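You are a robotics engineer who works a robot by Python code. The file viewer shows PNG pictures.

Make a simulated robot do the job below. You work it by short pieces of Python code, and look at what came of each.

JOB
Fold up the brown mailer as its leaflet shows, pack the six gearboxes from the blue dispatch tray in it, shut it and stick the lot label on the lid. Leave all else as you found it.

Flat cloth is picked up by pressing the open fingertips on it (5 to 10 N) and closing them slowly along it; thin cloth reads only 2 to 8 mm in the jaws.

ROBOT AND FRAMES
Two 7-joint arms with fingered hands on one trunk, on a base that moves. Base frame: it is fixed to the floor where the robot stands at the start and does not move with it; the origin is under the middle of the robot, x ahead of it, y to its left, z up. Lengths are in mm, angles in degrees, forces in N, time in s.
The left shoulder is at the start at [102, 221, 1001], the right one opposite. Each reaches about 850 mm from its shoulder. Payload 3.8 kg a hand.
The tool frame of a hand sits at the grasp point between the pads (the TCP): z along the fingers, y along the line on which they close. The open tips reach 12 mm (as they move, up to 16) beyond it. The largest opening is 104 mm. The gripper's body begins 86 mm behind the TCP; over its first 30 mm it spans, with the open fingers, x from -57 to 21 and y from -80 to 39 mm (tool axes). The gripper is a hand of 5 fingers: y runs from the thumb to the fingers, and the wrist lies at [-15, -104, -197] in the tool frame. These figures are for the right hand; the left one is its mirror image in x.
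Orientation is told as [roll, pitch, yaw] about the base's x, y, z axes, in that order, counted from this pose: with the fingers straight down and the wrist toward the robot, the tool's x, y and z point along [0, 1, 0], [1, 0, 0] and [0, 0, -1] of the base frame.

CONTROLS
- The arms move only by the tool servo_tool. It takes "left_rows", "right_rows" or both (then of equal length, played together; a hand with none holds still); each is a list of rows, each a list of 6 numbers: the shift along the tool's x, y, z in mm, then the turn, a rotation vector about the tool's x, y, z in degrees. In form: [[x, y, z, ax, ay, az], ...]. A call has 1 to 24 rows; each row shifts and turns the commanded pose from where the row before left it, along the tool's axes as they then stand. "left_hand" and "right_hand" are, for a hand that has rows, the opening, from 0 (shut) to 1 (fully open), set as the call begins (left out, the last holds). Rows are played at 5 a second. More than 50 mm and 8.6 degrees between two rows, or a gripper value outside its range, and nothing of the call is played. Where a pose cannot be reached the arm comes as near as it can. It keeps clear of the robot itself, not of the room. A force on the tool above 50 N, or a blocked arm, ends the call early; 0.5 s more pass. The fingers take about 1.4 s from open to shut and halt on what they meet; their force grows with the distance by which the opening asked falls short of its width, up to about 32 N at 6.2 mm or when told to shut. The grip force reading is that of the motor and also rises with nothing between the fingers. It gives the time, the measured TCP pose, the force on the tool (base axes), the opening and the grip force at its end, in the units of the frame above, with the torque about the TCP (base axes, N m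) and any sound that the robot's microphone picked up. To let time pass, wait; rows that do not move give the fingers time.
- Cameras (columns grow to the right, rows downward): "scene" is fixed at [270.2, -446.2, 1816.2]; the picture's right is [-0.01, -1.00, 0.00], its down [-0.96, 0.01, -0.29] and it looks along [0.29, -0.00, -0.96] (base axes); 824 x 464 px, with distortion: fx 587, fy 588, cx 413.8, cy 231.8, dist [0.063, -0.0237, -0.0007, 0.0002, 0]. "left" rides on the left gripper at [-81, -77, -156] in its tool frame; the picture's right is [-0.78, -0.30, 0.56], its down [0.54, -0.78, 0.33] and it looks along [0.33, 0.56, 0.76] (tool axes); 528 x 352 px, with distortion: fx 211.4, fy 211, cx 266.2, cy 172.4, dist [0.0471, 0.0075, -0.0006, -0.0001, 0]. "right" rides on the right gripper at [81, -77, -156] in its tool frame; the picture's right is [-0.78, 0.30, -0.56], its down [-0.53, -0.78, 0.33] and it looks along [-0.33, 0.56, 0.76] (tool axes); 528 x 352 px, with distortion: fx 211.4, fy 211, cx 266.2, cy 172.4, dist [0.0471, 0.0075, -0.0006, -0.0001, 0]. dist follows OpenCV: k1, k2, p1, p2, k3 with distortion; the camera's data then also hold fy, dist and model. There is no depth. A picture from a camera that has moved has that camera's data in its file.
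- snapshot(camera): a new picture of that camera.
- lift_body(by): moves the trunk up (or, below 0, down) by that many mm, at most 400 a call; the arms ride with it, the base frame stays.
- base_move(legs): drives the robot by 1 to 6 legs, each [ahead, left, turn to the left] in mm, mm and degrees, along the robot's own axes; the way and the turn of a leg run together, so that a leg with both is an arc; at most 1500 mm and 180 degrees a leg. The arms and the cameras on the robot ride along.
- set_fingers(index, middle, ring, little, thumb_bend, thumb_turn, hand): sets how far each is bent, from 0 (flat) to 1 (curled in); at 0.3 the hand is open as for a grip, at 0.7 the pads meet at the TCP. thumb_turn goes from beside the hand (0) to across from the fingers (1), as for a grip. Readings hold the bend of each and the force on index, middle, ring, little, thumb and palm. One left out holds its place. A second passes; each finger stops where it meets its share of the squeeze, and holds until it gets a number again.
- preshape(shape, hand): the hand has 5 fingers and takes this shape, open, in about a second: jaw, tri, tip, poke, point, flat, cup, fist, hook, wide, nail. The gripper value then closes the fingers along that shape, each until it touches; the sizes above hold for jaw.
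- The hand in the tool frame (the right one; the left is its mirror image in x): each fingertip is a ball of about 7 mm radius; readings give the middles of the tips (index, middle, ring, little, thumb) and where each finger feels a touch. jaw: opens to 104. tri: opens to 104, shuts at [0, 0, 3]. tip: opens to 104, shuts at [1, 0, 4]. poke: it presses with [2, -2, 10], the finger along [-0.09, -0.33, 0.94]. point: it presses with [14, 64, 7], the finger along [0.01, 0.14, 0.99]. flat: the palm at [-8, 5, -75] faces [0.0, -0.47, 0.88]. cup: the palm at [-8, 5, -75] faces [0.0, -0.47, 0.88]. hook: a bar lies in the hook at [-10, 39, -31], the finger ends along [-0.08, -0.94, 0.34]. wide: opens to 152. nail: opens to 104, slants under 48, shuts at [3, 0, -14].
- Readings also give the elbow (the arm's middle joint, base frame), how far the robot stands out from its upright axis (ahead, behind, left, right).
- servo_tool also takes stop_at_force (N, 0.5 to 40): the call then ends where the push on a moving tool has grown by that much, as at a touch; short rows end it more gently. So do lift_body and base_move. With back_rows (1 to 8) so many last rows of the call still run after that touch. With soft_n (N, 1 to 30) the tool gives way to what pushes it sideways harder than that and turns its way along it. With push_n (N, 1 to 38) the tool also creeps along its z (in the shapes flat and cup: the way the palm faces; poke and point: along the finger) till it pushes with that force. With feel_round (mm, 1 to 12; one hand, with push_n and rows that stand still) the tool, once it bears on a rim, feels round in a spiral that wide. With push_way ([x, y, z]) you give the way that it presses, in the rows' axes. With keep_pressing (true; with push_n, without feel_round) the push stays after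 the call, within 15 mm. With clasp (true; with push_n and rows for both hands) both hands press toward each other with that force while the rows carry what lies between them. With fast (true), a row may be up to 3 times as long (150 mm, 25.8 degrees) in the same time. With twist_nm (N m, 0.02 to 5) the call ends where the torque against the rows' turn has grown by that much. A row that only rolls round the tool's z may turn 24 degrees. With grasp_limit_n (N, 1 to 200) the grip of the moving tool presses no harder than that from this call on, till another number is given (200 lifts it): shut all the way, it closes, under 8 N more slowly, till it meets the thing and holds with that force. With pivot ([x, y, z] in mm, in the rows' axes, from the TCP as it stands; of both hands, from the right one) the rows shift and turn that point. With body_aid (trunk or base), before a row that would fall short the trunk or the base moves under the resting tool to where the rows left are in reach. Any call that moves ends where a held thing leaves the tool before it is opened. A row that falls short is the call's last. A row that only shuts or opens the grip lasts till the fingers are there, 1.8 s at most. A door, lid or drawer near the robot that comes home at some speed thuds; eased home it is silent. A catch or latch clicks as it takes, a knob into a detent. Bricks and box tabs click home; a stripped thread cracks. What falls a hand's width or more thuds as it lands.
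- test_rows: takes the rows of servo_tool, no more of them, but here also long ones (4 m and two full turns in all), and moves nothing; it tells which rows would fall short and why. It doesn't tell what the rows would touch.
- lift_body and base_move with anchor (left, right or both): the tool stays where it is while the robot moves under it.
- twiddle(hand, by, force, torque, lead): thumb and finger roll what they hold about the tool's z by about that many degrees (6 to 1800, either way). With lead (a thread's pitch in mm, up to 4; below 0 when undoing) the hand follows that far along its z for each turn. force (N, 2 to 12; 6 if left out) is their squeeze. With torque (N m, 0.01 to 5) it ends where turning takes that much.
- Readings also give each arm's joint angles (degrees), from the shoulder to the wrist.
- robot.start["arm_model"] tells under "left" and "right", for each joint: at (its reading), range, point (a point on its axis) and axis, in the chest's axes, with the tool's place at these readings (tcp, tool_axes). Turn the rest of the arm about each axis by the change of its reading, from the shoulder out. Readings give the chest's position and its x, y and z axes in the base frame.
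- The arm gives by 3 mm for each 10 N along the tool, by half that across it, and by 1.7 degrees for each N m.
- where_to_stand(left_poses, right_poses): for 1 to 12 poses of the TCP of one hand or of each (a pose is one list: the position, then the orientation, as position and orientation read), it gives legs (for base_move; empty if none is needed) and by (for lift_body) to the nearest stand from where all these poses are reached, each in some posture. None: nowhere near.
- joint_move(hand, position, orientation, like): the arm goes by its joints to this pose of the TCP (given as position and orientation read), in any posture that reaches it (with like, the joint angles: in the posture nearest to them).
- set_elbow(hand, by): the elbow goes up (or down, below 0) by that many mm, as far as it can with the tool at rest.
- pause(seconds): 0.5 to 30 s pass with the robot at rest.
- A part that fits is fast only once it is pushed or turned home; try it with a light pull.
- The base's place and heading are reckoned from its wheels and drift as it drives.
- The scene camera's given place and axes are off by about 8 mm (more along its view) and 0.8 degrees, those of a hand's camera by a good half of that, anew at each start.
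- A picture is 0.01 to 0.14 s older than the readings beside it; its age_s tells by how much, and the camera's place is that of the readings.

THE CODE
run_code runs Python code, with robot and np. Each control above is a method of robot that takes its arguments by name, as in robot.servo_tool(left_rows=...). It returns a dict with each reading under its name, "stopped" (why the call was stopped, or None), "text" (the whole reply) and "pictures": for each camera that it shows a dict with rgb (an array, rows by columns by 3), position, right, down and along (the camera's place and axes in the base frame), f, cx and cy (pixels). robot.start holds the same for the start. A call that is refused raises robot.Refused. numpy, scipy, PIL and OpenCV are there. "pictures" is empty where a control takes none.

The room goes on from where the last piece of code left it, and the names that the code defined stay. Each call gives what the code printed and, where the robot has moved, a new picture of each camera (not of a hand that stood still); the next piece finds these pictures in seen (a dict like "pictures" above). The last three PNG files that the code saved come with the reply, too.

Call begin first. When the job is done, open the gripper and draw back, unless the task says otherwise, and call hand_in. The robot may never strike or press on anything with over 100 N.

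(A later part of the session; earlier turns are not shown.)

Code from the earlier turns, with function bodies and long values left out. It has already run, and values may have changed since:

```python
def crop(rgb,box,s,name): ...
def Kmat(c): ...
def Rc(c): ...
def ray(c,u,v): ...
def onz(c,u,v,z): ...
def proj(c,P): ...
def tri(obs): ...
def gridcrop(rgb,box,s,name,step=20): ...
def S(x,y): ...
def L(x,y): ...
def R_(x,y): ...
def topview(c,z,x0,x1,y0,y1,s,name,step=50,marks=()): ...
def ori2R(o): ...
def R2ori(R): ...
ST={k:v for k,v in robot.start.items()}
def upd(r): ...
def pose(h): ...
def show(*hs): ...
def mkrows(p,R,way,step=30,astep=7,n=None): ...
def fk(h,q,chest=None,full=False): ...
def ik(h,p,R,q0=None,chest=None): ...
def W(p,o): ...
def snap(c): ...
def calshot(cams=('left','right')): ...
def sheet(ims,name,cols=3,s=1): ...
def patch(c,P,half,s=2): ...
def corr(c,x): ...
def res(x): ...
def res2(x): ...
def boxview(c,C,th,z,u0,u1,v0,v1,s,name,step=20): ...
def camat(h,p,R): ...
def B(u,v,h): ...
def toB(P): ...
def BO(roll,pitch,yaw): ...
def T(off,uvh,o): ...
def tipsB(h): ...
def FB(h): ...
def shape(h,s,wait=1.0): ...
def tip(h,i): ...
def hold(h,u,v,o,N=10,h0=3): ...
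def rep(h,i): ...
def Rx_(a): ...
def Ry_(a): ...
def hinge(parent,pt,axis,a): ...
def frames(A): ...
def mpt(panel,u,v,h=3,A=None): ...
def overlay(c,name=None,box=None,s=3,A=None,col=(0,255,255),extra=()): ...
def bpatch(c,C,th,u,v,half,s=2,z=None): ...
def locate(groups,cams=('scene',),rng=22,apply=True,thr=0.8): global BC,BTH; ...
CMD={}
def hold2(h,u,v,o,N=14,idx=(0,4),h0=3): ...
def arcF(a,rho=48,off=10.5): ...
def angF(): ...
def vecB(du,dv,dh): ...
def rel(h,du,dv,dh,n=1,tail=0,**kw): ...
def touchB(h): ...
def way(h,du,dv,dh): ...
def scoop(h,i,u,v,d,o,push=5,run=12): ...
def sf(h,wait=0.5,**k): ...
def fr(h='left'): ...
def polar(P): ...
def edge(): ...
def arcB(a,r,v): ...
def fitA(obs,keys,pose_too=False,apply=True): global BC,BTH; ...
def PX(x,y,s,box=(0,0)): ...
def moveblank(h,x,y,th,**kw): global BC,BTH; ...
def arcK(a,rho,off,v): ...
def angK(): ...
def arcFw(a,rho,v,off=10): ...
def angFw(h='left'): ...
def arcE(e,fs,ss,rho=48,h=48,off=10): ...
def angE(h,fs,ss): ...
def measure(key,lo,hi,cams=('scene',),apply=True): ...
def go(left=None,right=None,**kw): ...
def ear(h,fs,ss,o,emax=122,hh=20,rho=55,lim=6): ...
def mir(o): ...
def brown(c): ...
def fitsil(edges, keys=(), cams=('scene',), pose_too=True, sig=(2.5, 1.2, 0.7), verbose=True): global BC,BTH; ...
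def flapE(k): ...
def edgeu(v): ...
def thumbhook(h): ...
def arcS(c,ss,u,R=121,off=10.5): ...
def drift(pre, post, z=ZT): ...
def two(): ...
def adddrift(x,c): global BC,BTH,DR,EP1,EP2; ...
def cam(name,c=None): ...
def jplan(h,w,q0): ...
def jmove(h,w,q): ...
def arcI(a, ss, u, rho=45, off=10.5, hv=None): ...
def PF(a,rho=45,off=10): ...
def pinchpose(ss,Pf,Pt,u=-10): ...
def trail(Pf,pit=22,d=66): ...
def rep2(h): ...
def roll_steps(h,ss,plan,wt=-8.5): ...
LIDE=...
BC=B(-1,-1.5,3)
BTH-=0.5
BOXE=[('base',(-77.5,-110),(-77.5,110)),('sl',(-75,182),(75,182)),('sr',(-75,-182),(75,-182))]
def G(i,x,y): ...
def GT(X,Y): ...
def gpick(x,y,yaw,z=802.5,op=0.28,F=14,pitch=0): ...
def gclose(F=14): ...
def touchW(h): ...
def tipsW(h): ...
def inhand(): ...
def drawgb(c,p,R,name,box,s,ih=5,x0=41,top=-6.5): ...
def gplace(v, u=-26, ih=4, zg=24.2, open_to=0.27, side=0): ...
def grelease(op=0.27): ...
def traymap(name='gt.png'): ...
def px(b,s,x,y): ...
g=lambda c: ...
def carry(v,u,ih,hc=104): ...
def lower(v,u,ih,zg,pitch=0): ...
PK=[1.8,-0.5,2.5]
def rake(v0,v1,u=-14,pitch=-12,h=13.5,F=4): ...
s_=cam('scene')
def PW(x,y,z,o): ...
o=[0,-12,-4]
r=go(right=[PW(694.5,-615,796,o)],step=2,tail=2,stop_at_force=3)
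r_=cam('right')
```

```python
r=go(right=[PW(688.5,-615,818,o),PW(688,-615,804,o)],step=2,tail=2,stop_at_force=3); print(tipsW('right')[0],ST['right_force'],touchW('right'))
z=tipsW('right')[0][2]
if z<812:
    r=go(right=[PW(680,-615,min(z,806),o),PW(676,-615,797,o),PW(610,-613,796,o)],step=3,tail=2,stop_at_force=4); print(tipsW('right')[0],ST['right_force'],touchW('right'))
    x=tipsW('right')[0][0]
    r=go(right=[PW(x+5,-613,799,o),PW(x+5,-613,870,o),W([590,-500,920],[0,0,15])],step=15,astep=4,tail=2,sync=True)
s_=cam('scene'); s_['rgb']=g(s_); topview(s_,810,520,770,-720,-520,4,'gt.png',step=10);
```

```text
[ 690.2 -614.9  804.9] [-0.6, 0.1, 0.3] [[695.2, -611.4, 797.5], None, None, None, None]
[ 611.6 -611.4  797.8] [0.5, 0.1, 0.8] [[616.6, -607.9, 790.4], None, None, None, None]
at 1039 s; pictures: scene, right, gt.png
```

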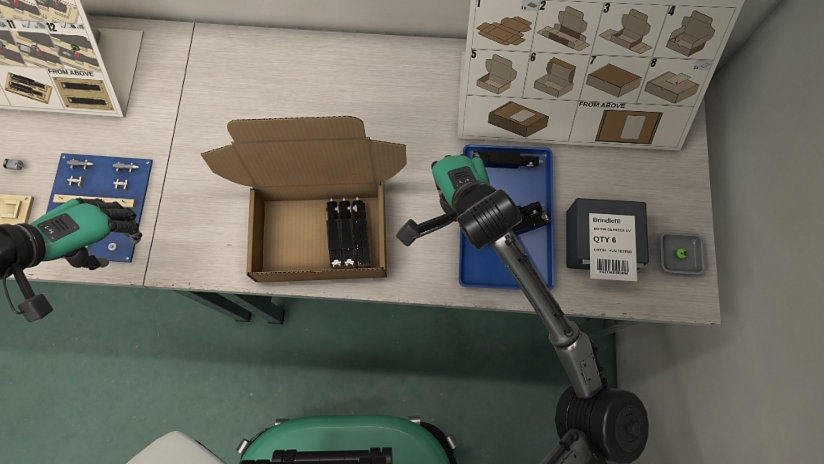

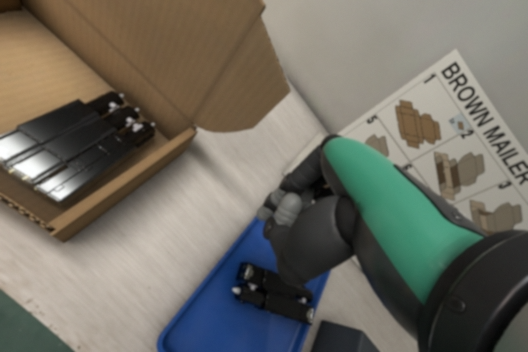

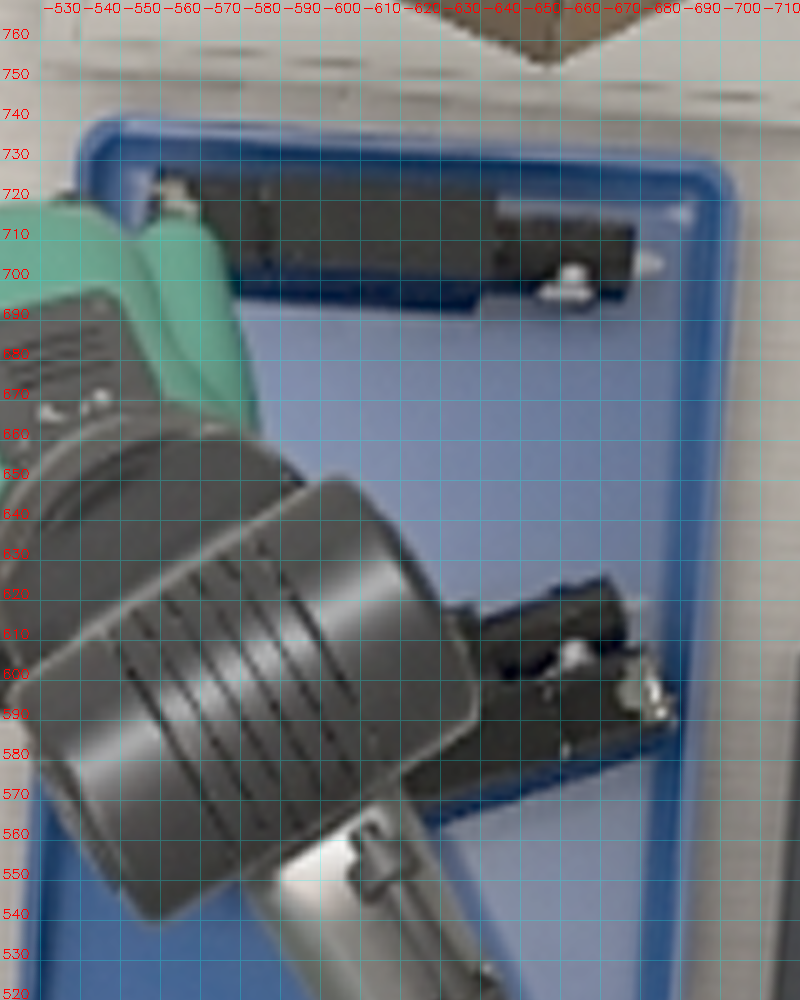

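```python
r=go(right=W([470,-470,930],[0,0,30]),step=20,astep=5,tail=2); show('right')
s_=cam('scene'); s_['rgb']=g(s_); topview(s_,810,500,760,-720,-520,5,'gt.png',step=10);
```

```text
right p [ 470.2 -471.4  928.3] o [-0.1 -0.3 29.8] F [ 0.2 -0.3 -0.8] w 0.1 ff [0.0, 0.0, 0.0, 0.1, 0.0, 0.0] q [39, 68, -14, 133, 72, -79, 18]
at 1041 s; pictures: scene, right, gt.png
```

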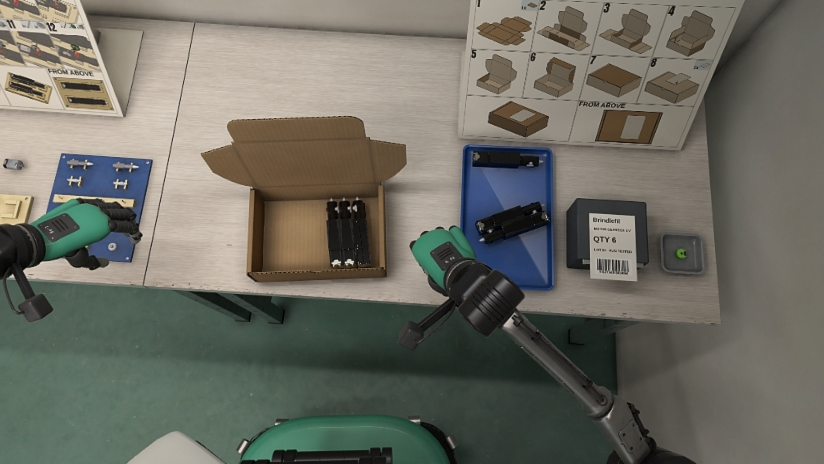

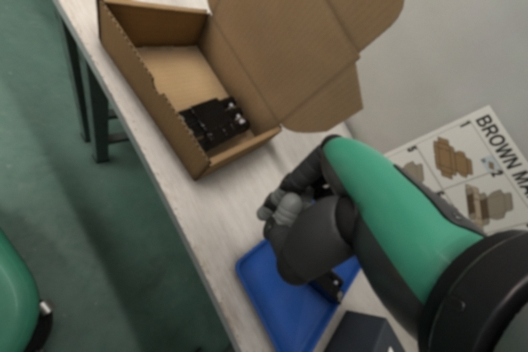

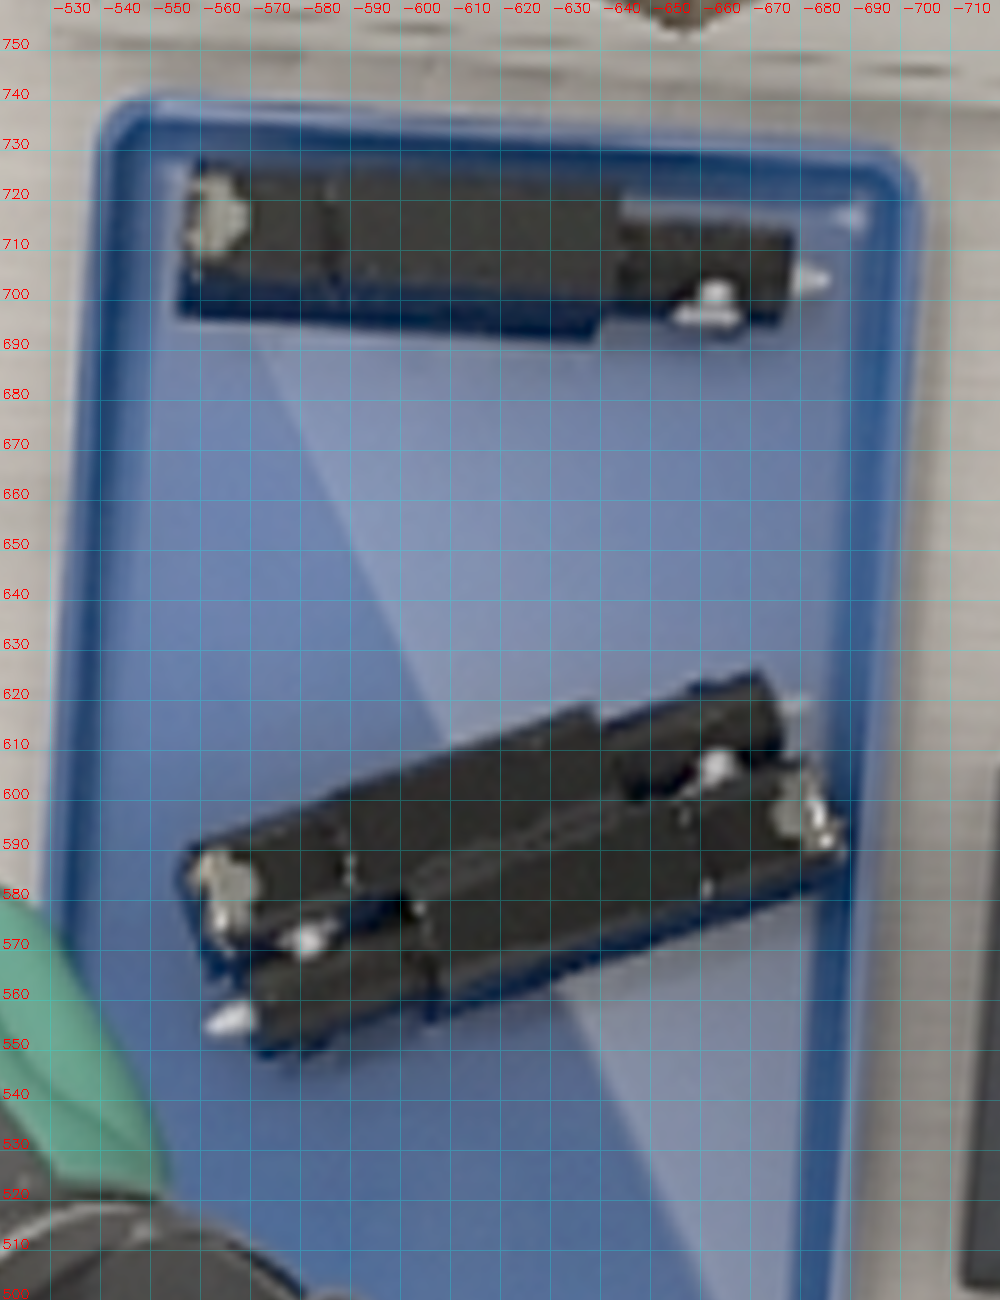

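```python
o=[0,-12,0]
r=go(right=[PW(590,-600,880,o),PW(597,-615,850,o),PW(597,-615,826,o)],step=15,astep=4,tail=2); show('right'); print(tipsW('right')[0],'out of reach' in r['text'])
r=go(right=[PW(597,-615,810,o)],step=1.5,tail=2,stop_at_force=2); print(tipsW('right')[0],ST['right_force'],touchW('right'))
def wrel(h,d,n=1,tail=0,**kw):
    p,R=pose(h); dd=R.T@np.array(d,float)/n
    if 'push_n' in kw and 'push_way' not in kw: kw['push_way']=list(map(float,R.T@[0,0,-1]))
    r=upd(robot.servo_tool(**{h+'_rows':[[*map(float,dd),0,0,0]]*n+[[0]*6]*tail},**kw)); CMD.pop(h,None); return r
r=wrel('right',[0,0,0],4,push_n=2.5); print(tipsW('right')[0],ST['right_force'])
r=wrel('right',[15,4,0],6,tail=1,push_n=2.5); print(tipsW('right')[0],ST['right_force'],r['stopped'])
r_=cam('right'); crop(g(r_),(170,120,370,320),5,'r.png')
```

```text
right p [ 597.2 -617.   828.9] o [ -0.2 -12.1   0.1] F [ 0.1 -0.3 -0.4] w 0.1 ff [0.0, 0.1, 0.0, 0.0, 0.0, 0.0] q [24, 64, -12, 110, 44, -54, 29]
[ 598.2 -615.8  827. ] False
STOPPED: stopped in row 8 (right hand): the force on the tool changed by as much as was asked; the commanded pose now lies on the row's line, as far along as the tool got
[ 599.8 -615.8  817.6] [0.7, -0.5, 0.7] [[605.1, -612.3, 809.9], None, None, None, None]
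[ 598.9 -617.3  818.1] [0.5, -0.4, 2.7]
[ 613.3 -613.1  816.4] [0.3, -0.3, 2.0] None
at 1050 s; pictures: scene, right, r.png
```

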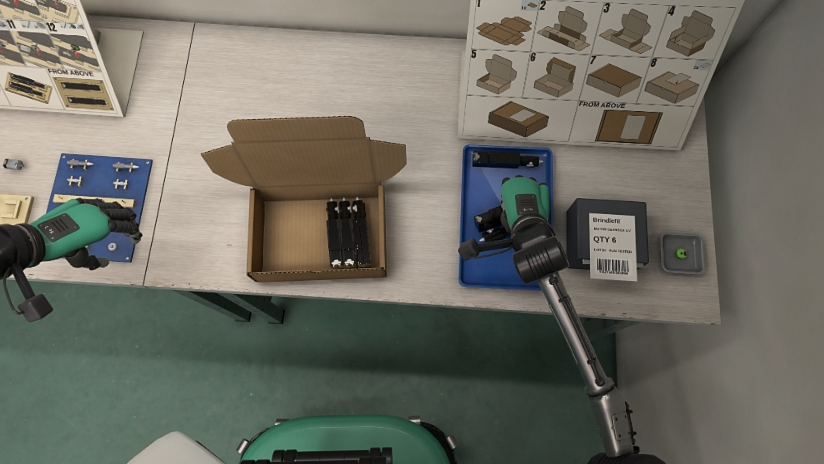

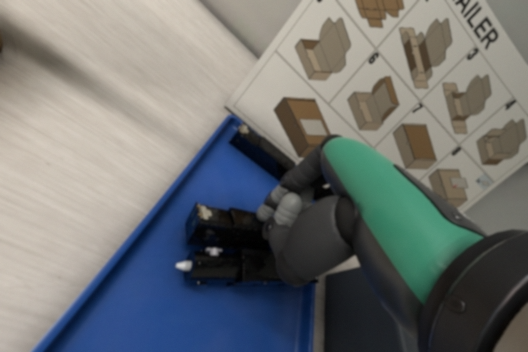

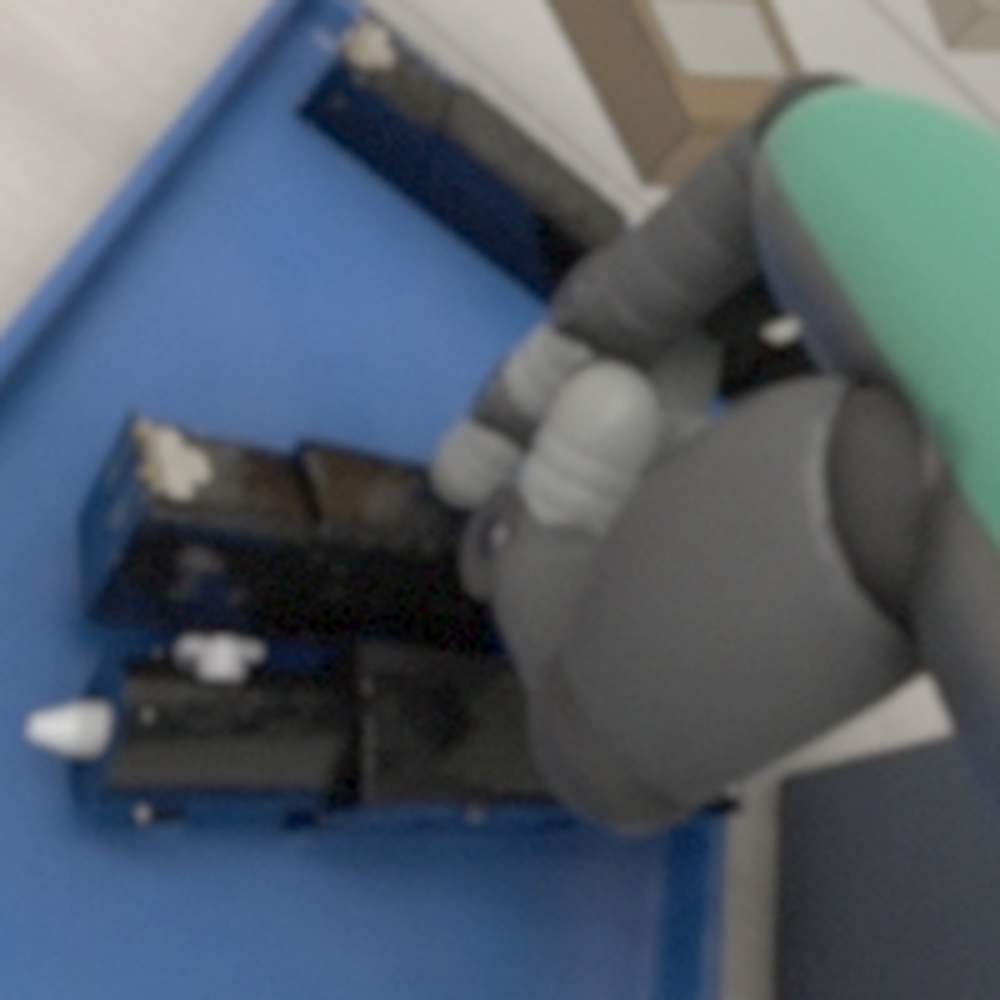

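```python
wrel('right',[0,0,40],4)
r=go(right=W([480,-480,920],[0,0,25]),step=25,astep=5,tail=2); show('right')
s_=cam('scene'); s_['rgb']=g(s_); topview(s_,810,500,760,-720,-520,5,'gt.png',step=10);
```

```text
right p [ 479.4 -481.1  921.4] o [ 0.1 -0.2 24.9] F [ 0.7 -0.7  0. ] w 0.1 ff [0.1, 0.0, 0.0, 0.1, 0.0, 0.1] q [38, 67, -14, 132, 69, -79, 22]
at 1053 s; pictures: scene, right, gt.png
```

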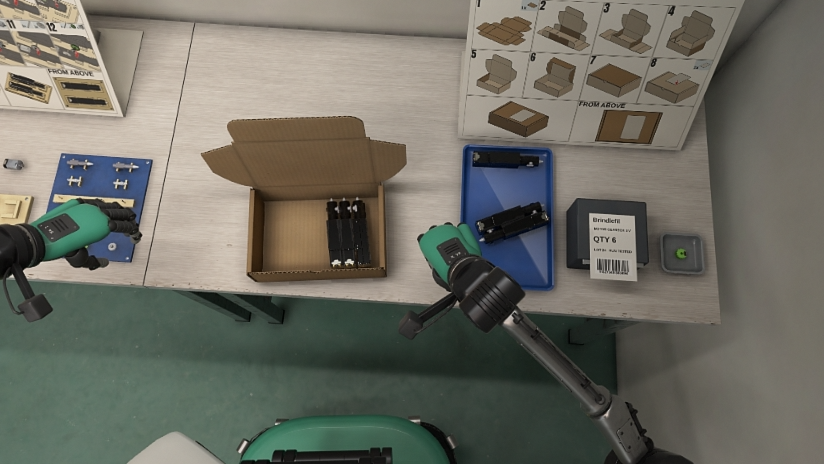

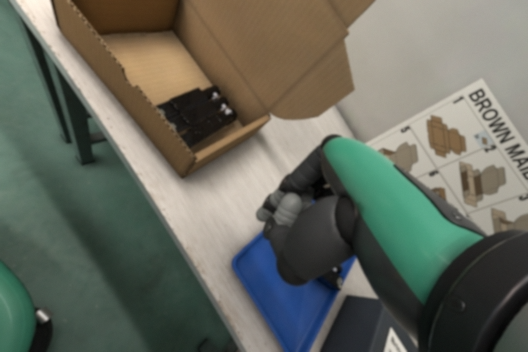

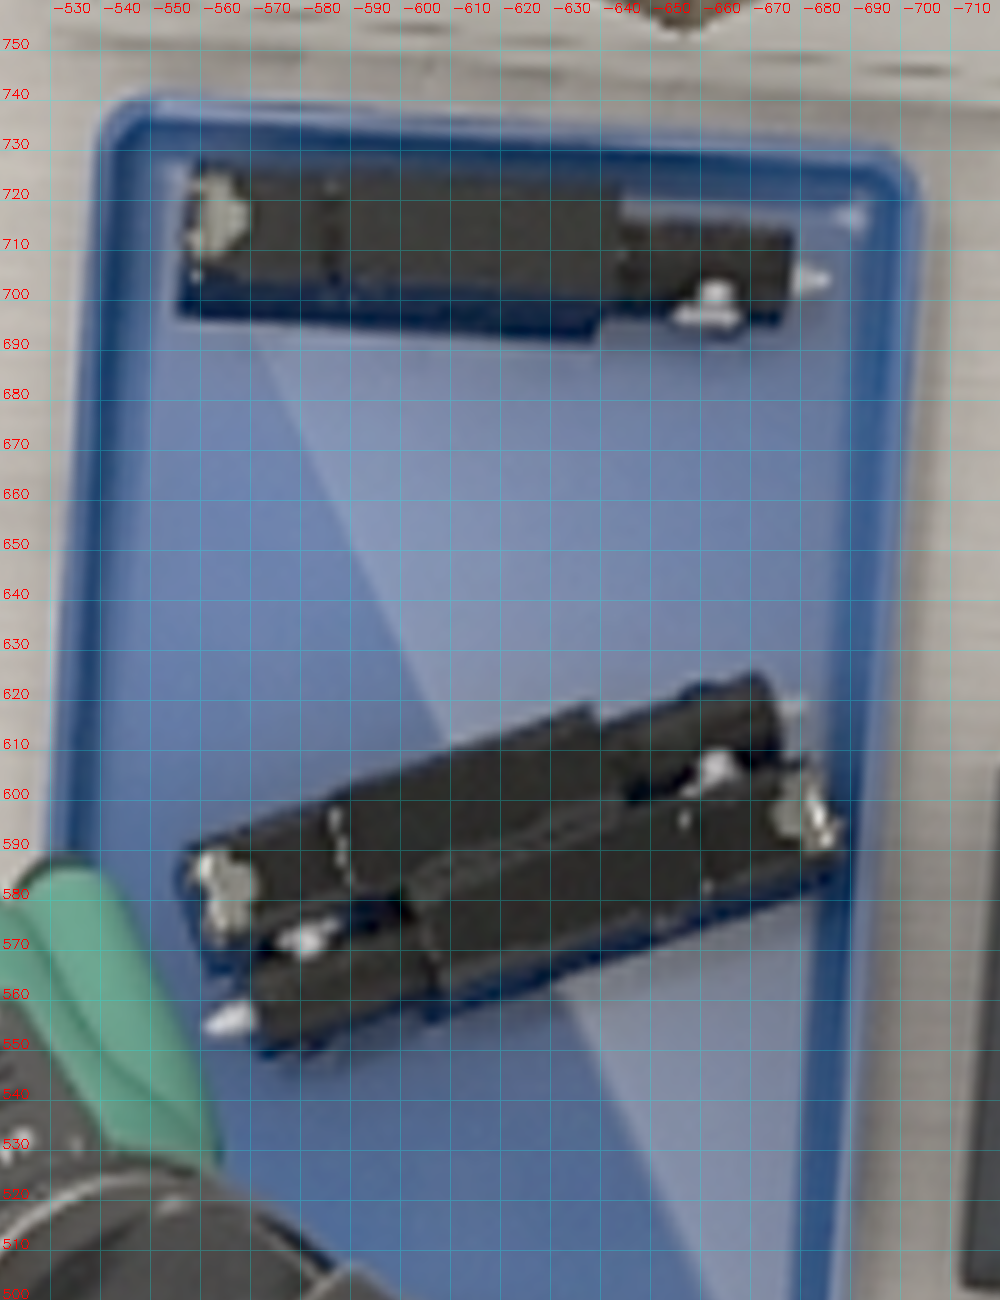

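```python
o=[0,-12,0]
r=go(right=[PW(570,-596,880,o),PW(570,-596.5,825,o)],step=15,astep=4,tail=2); print(tipsW('right')[0],'out of reach' in r['text'])
r=go(right=[PW(570,-596.5,805,o)],step=1.2,tail=2,stop_at_force=1.8); print(tipsW('right')[0],ST['right_force'],touchW('right'),ST['right_finger forces'])
r_=cam('right'); crop(g(r_),(170,140,370,300),5,'r.png')
```

```text
[ 568.2 -595.   824.2] False
STOPPED: stopped in row 9 (right hand): the force on the tool changed by as much as was asked; the commanded pose now lies on the row's line, as far along as the tool got
[ 571.2 -597.5  817.4] [-0.1, 0.0, 2.8] [[575.1, -593.9, 809.6], None, None, None, None] [2.2, 0.0, 0.1, 0.1, 0.1, 0.0]
at 1059 s; pictures: scene, right, r.png
```

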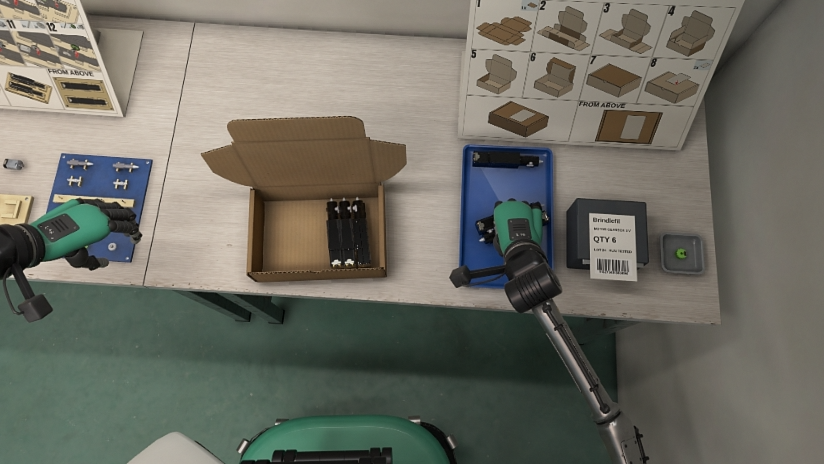

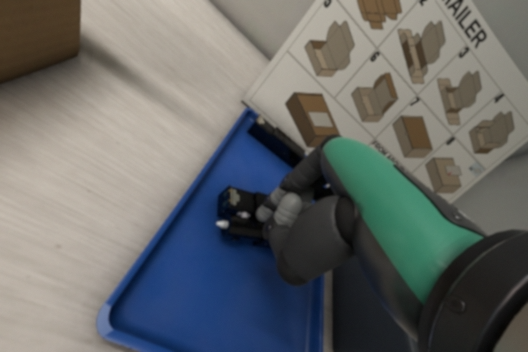

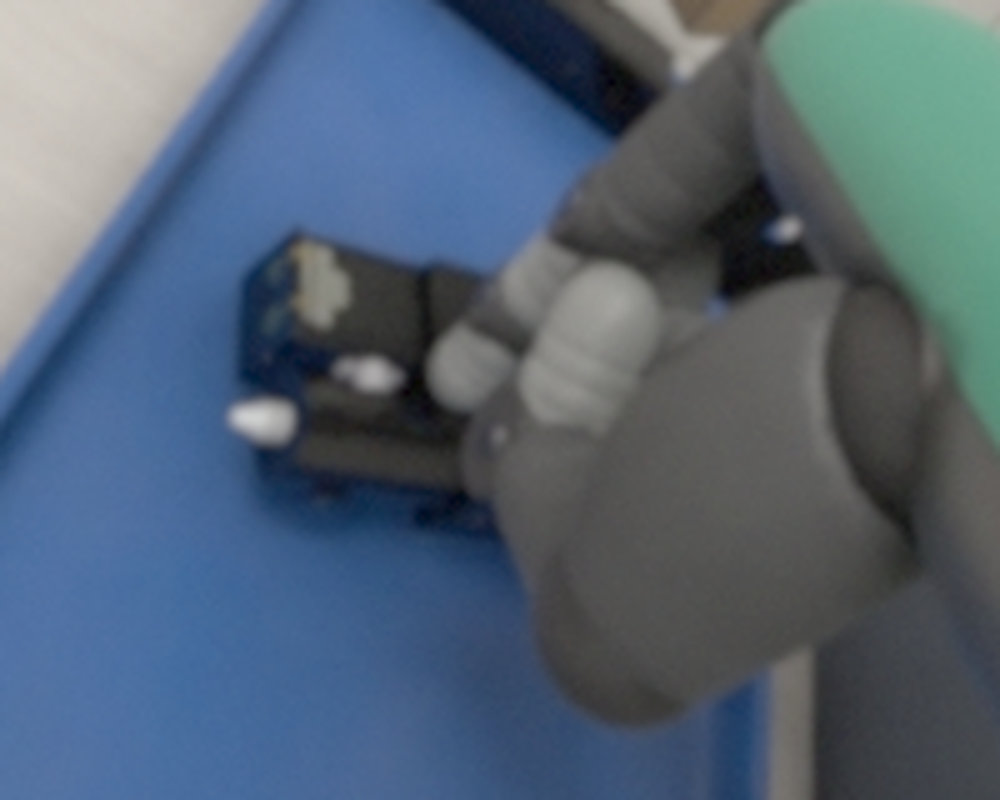

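```python
r=wrel('right',[13,5,-1.5],8,tail=1,stop_at_force=5); print(tipsW('right')[0],ST['right_force'],touchW('right'),ST['right_finger forces'])
r_=cam('right'); crop(g(r_),(170,140,370,300),5,'r.png')
```

```text
[ 582.7 -590.4  816.8] [0.5, -0.2, 1.6] [[586.6, -592.6, 809.5], None, None, None, None] [2.8, 0.0, 0.0, 0.1, 0.0, 0.0]
at 1062 s; pictures: scene, right, r.png
```

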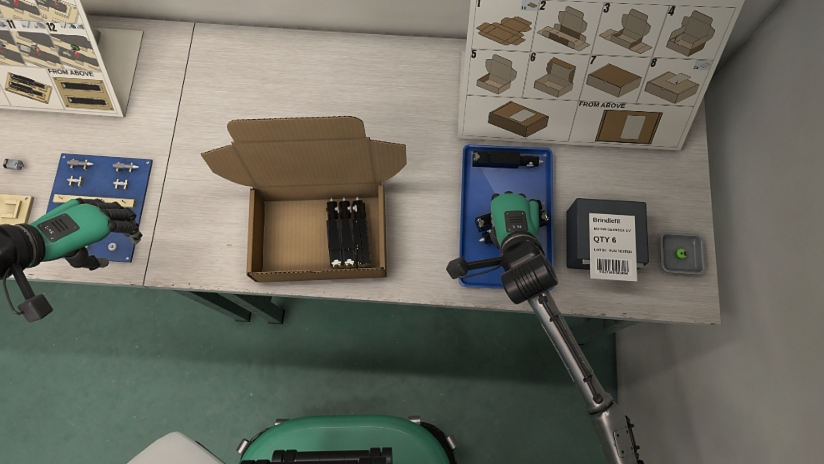

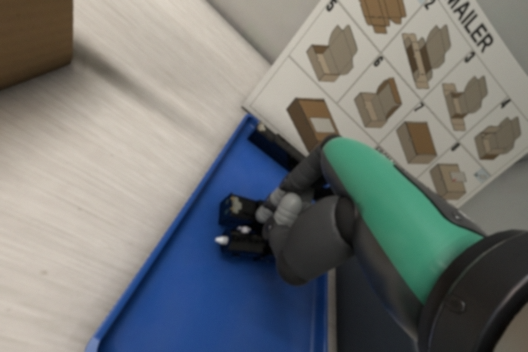

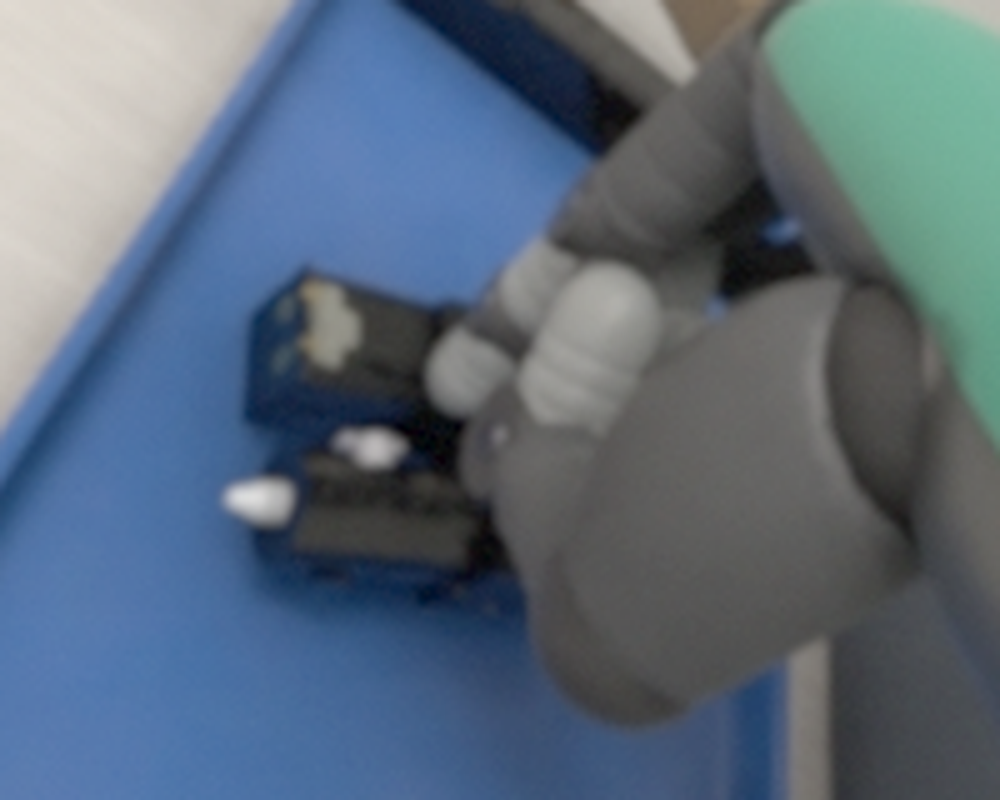

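```python
r=wrel('right',[15,2,0],8,tail=1,stop_at_force=5); print(tipsW('right')[0],ST['right_force'],touchW('right'),ST['right_finger forces'])
r_=cam('right'); crop(g(r_),(170,140,370,300),5,'r.png')
```

```text
[ 592.3 -588.6  816.5] [0.1, -0.2, 1.1] [[595.5, -590.7, 809.8], None, None, None, None] [0.9, 0.0, 0.0, 0.1, 0.0, 0.1]
at 1064 s; pictures: scene, right, r.png
```

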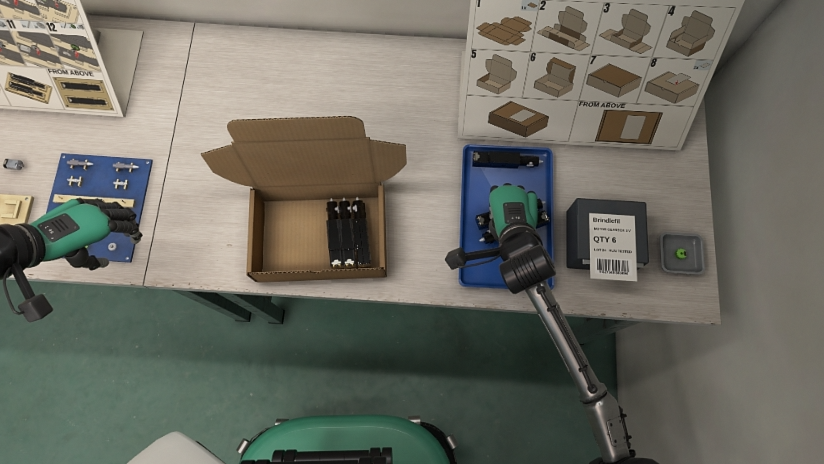

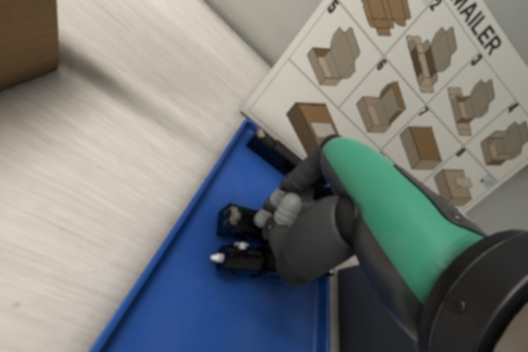

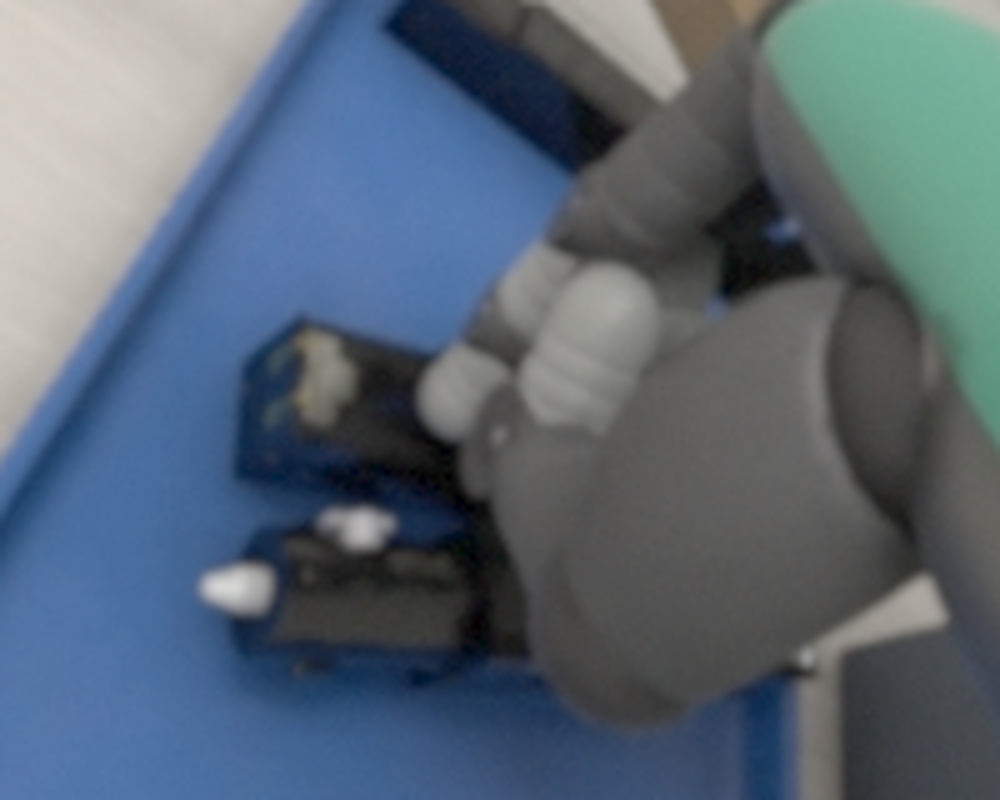

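```python
wrel('right',[0,0,40],4)
r=go(right=W([480,-480,920],[0,0,25]),step=25,astep=5,tail=2); show('right')
s_=cam('scene'); s_['rgb']=g(s_); topview(s_,810,520,660,-710,-520,6,'gt.png',step=10);
```

```text
right p [ 481.1 -480.2  918.2] o [ 0.  -0.3 24.7] F [0.4 0.6 0.2] w 0.1 ff [0.1, 0.1, 0.0, 0.0, 0.1, 0.1] q [37, 66, -13, 132, 67, -80, 22]
at 1067 s; pictures: scene, right, gt.png
```

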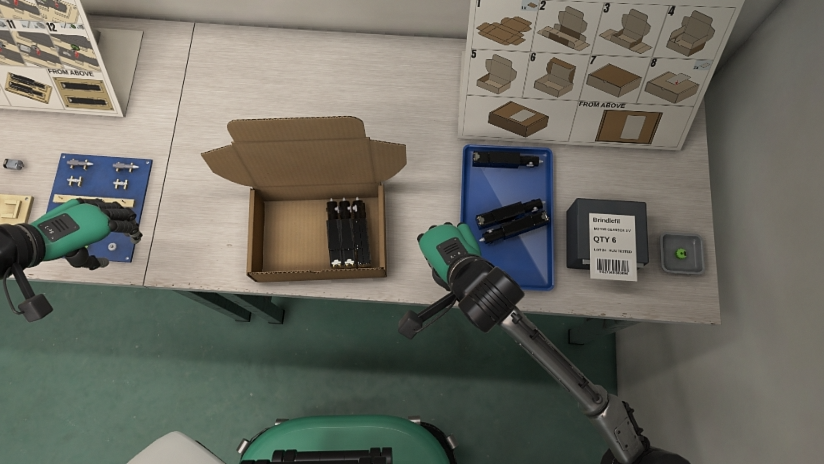

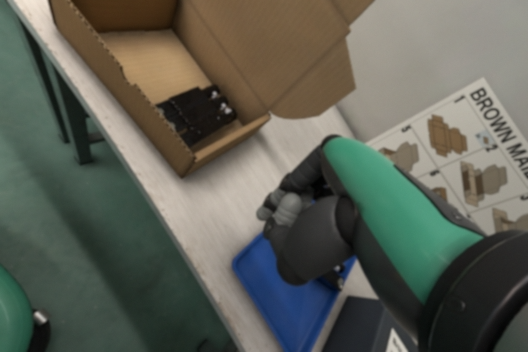

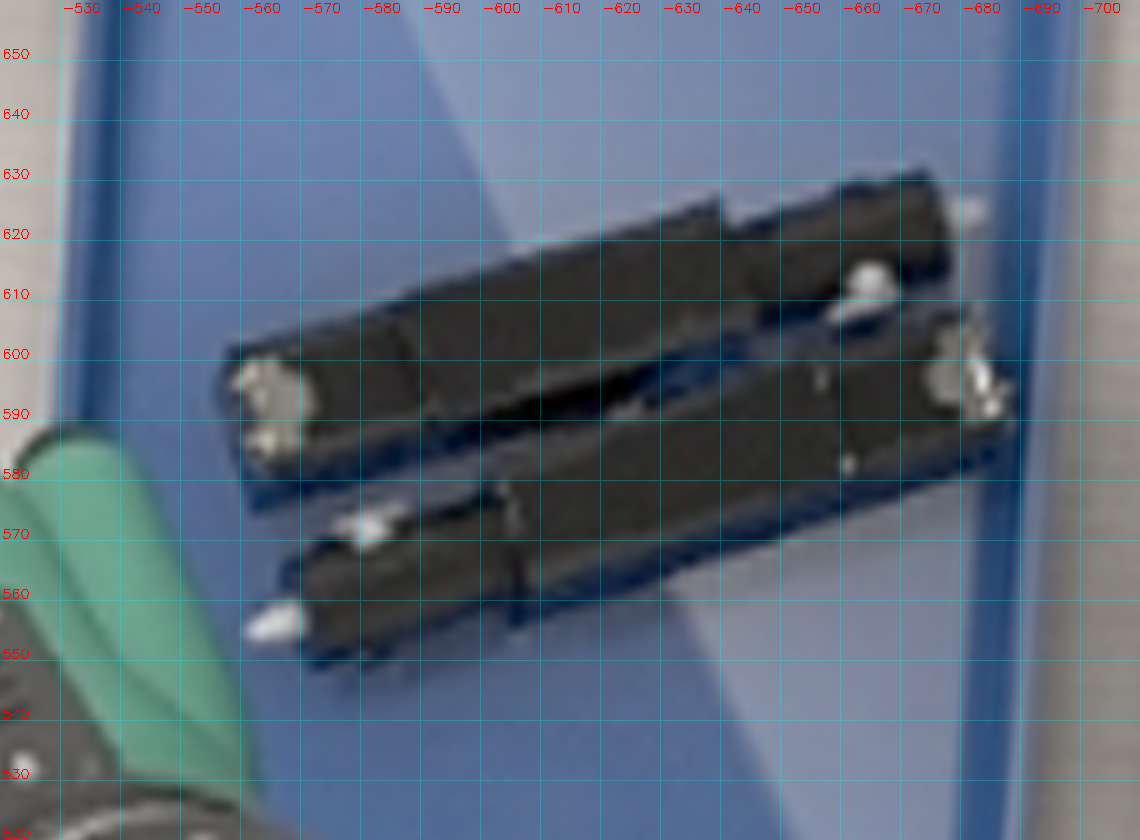

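```python
o=[0,-22,5]
r=go(right=[PW(571,-566,880,o),PW(571,-566,825,o)],step=15,astep=4,tail=2); print(tipsW('right')[0],'out of reach' in r['text'])
r=go(right=[PW(571,-566.5,799,o)],step=2,tail=2,stop_at_force=2); print(tipsW('right')[0],ST['right_force'],touchW('right'),ST['right_finger forces'])
z=tipsW('right')[0][2]
if z<808:
    r=go(right=[PW(580,-566,min(z,801),o),PW(604,-566,798,o)],step=3,tail=2,stop_at_force=3); print(tipsW('right')[0],ST['right_force'])
r_=cam('right'); crop(g(r_),(170,140,370,300),5,'r.png')
x,y,z=tipsW('right')[0]
r=go(right=[PW(x-4,y,z+1,o),PW(x-4,y,860,o),W([480,-480,920],[0,0,25])],step=20,astep=5,tail=2,sync=True); show('right')
s_=cam('scene'); s_['rgb']=g(s_); topview(s_,810,520,700,-710,-520,5,'gt.png',step=10);
```

```text
[ 571.1 -565.8  824.2] False
STOPPED: stopped in row 9 (right hand): the force on the tool changed by as much as was asked; the commanded pose now lies on the row's line, as far along as the tool got
[ 574.3 -566.7  812.3] [-0.4, -0.4, 1.0] [[579.7, -564.5, 806.4], None, None, None, None] [0.9, 0.0, 0.0, 0.1, 0.0, 0.0]
right p [ 479.7 -480.5  919.4] o [-0.7 -0.1 25.1] F [ 0.   0.  -0.4] w 0.1 ff [0.1, 0.1, 0.0, 0.0, 0.0, 0.0] q [38, 66, -14, 132, 68, -80, 22]
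at 1075 s; pictures: scene, r.png, gt.png
```

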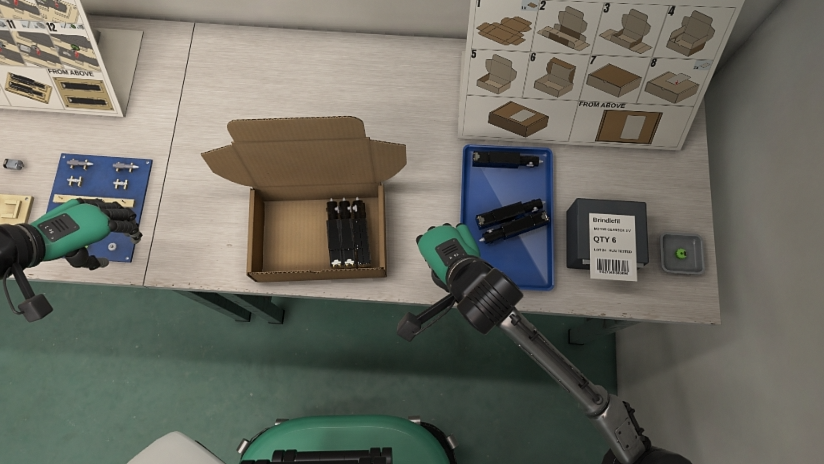

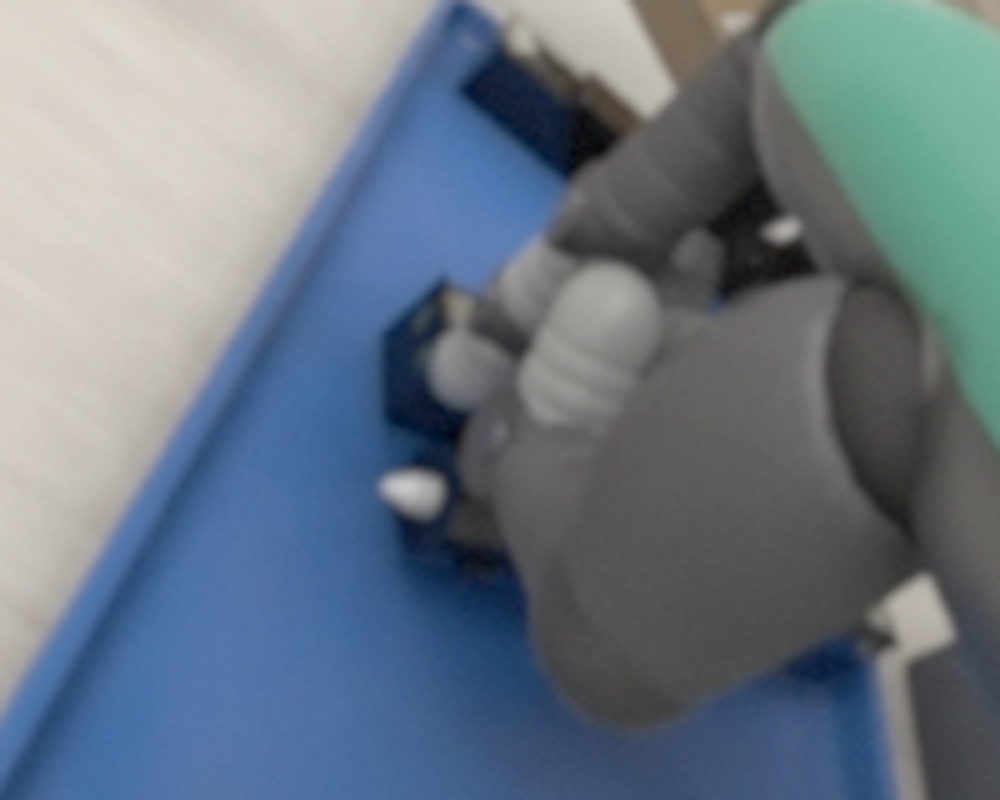

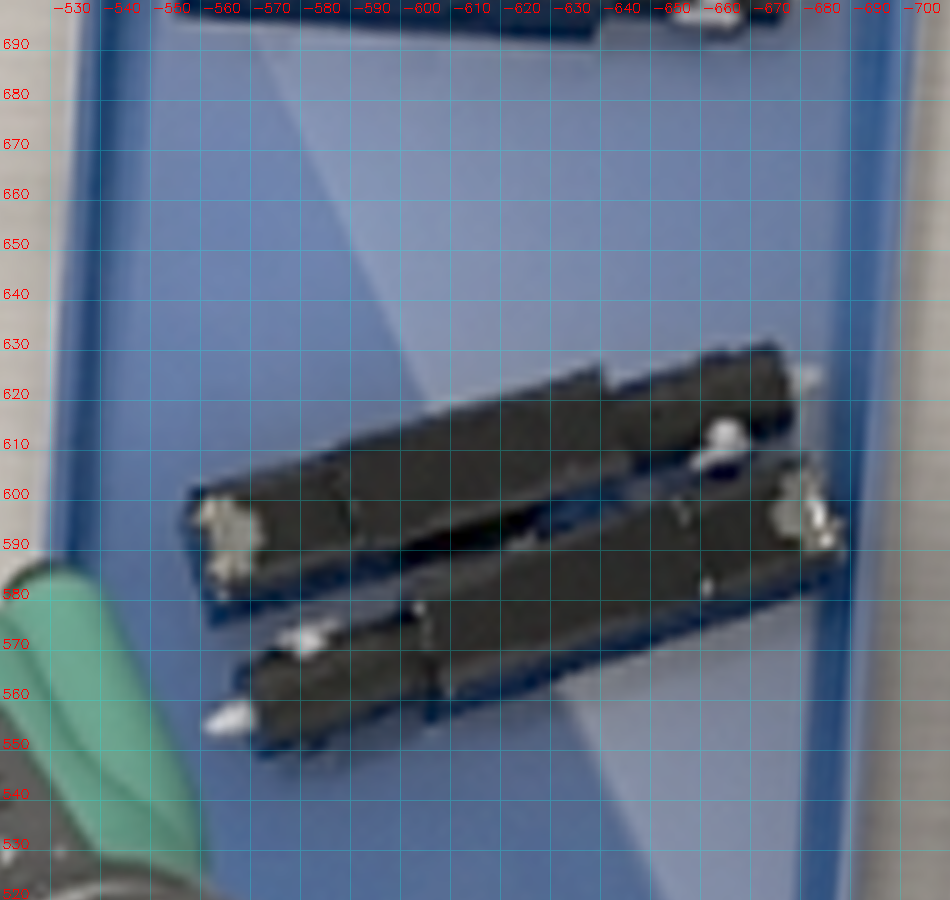

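```python
r=go(right=[PW(567,-564,880,o),PW(567,-564,822,o)],step=15,astep=4,tail=2); print(tipsW('right')[0],pose('right')[0])
r=go(right=[PW(567,-564,800,o)],step=2,tail=2,stop_at_force=2); print(tipsW('right')[0],pose('right')[0],ST['right_force'],touchW('right'),ST['right_finger forces'])
z=tipsW('right')[0][2]
if z<811:
    r=go(right=[PW(580,-566,min(z,806),o),PW(586,-566,799,o),PW(603,-566,798,o)],step=3,tail=2,stop_at_force=3); print(tipsW('right')[0],ST['right_force'])
r_=cam('right'); crop(g(r_),(170,140,370,300),5,'r.png')
x,y,z=tipsW('right')[0]
r=go(right=[PW(x-4,y,z+1,o),PW(x-4,y,860,o),W([480,-480,920],[0,0,25])],step=20,astep=5,tail=2,sync=True); show('right')
s_=cam('scene'); s_['rgb']=g(s_); topview(s_,810,520,700,-710,-520,5,'gt.png',step=10);
```

```text
[ 568.8 -563.6  821.8] [ 566.7 -565.5  824.4]
[ 568.4 -563.8  801.1] [ 566.3 -565.7  803.7] [0.2, 0.1, -0.2] [[573.8, -561.7, 795.2], None, None, None, None] [0.0, 0.0, 0.1, 0.0, 0.1, 0.0]
[ 604.9 -565.7  798.2] [-0.2, -0.1, -0.6]
right p [ 480.6 -479.1  921.8] o [ 0.1  0.3 24.8] F [-1.4 -1.  -0.2] w 0.1 ff [0.1, 0.1, 0.0, 0.0, 0.0, 0.0] q [39, 65, -14, 132, 68, -82, 22]
at 1088 s; pictures: scene, r.png, gt.png
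```

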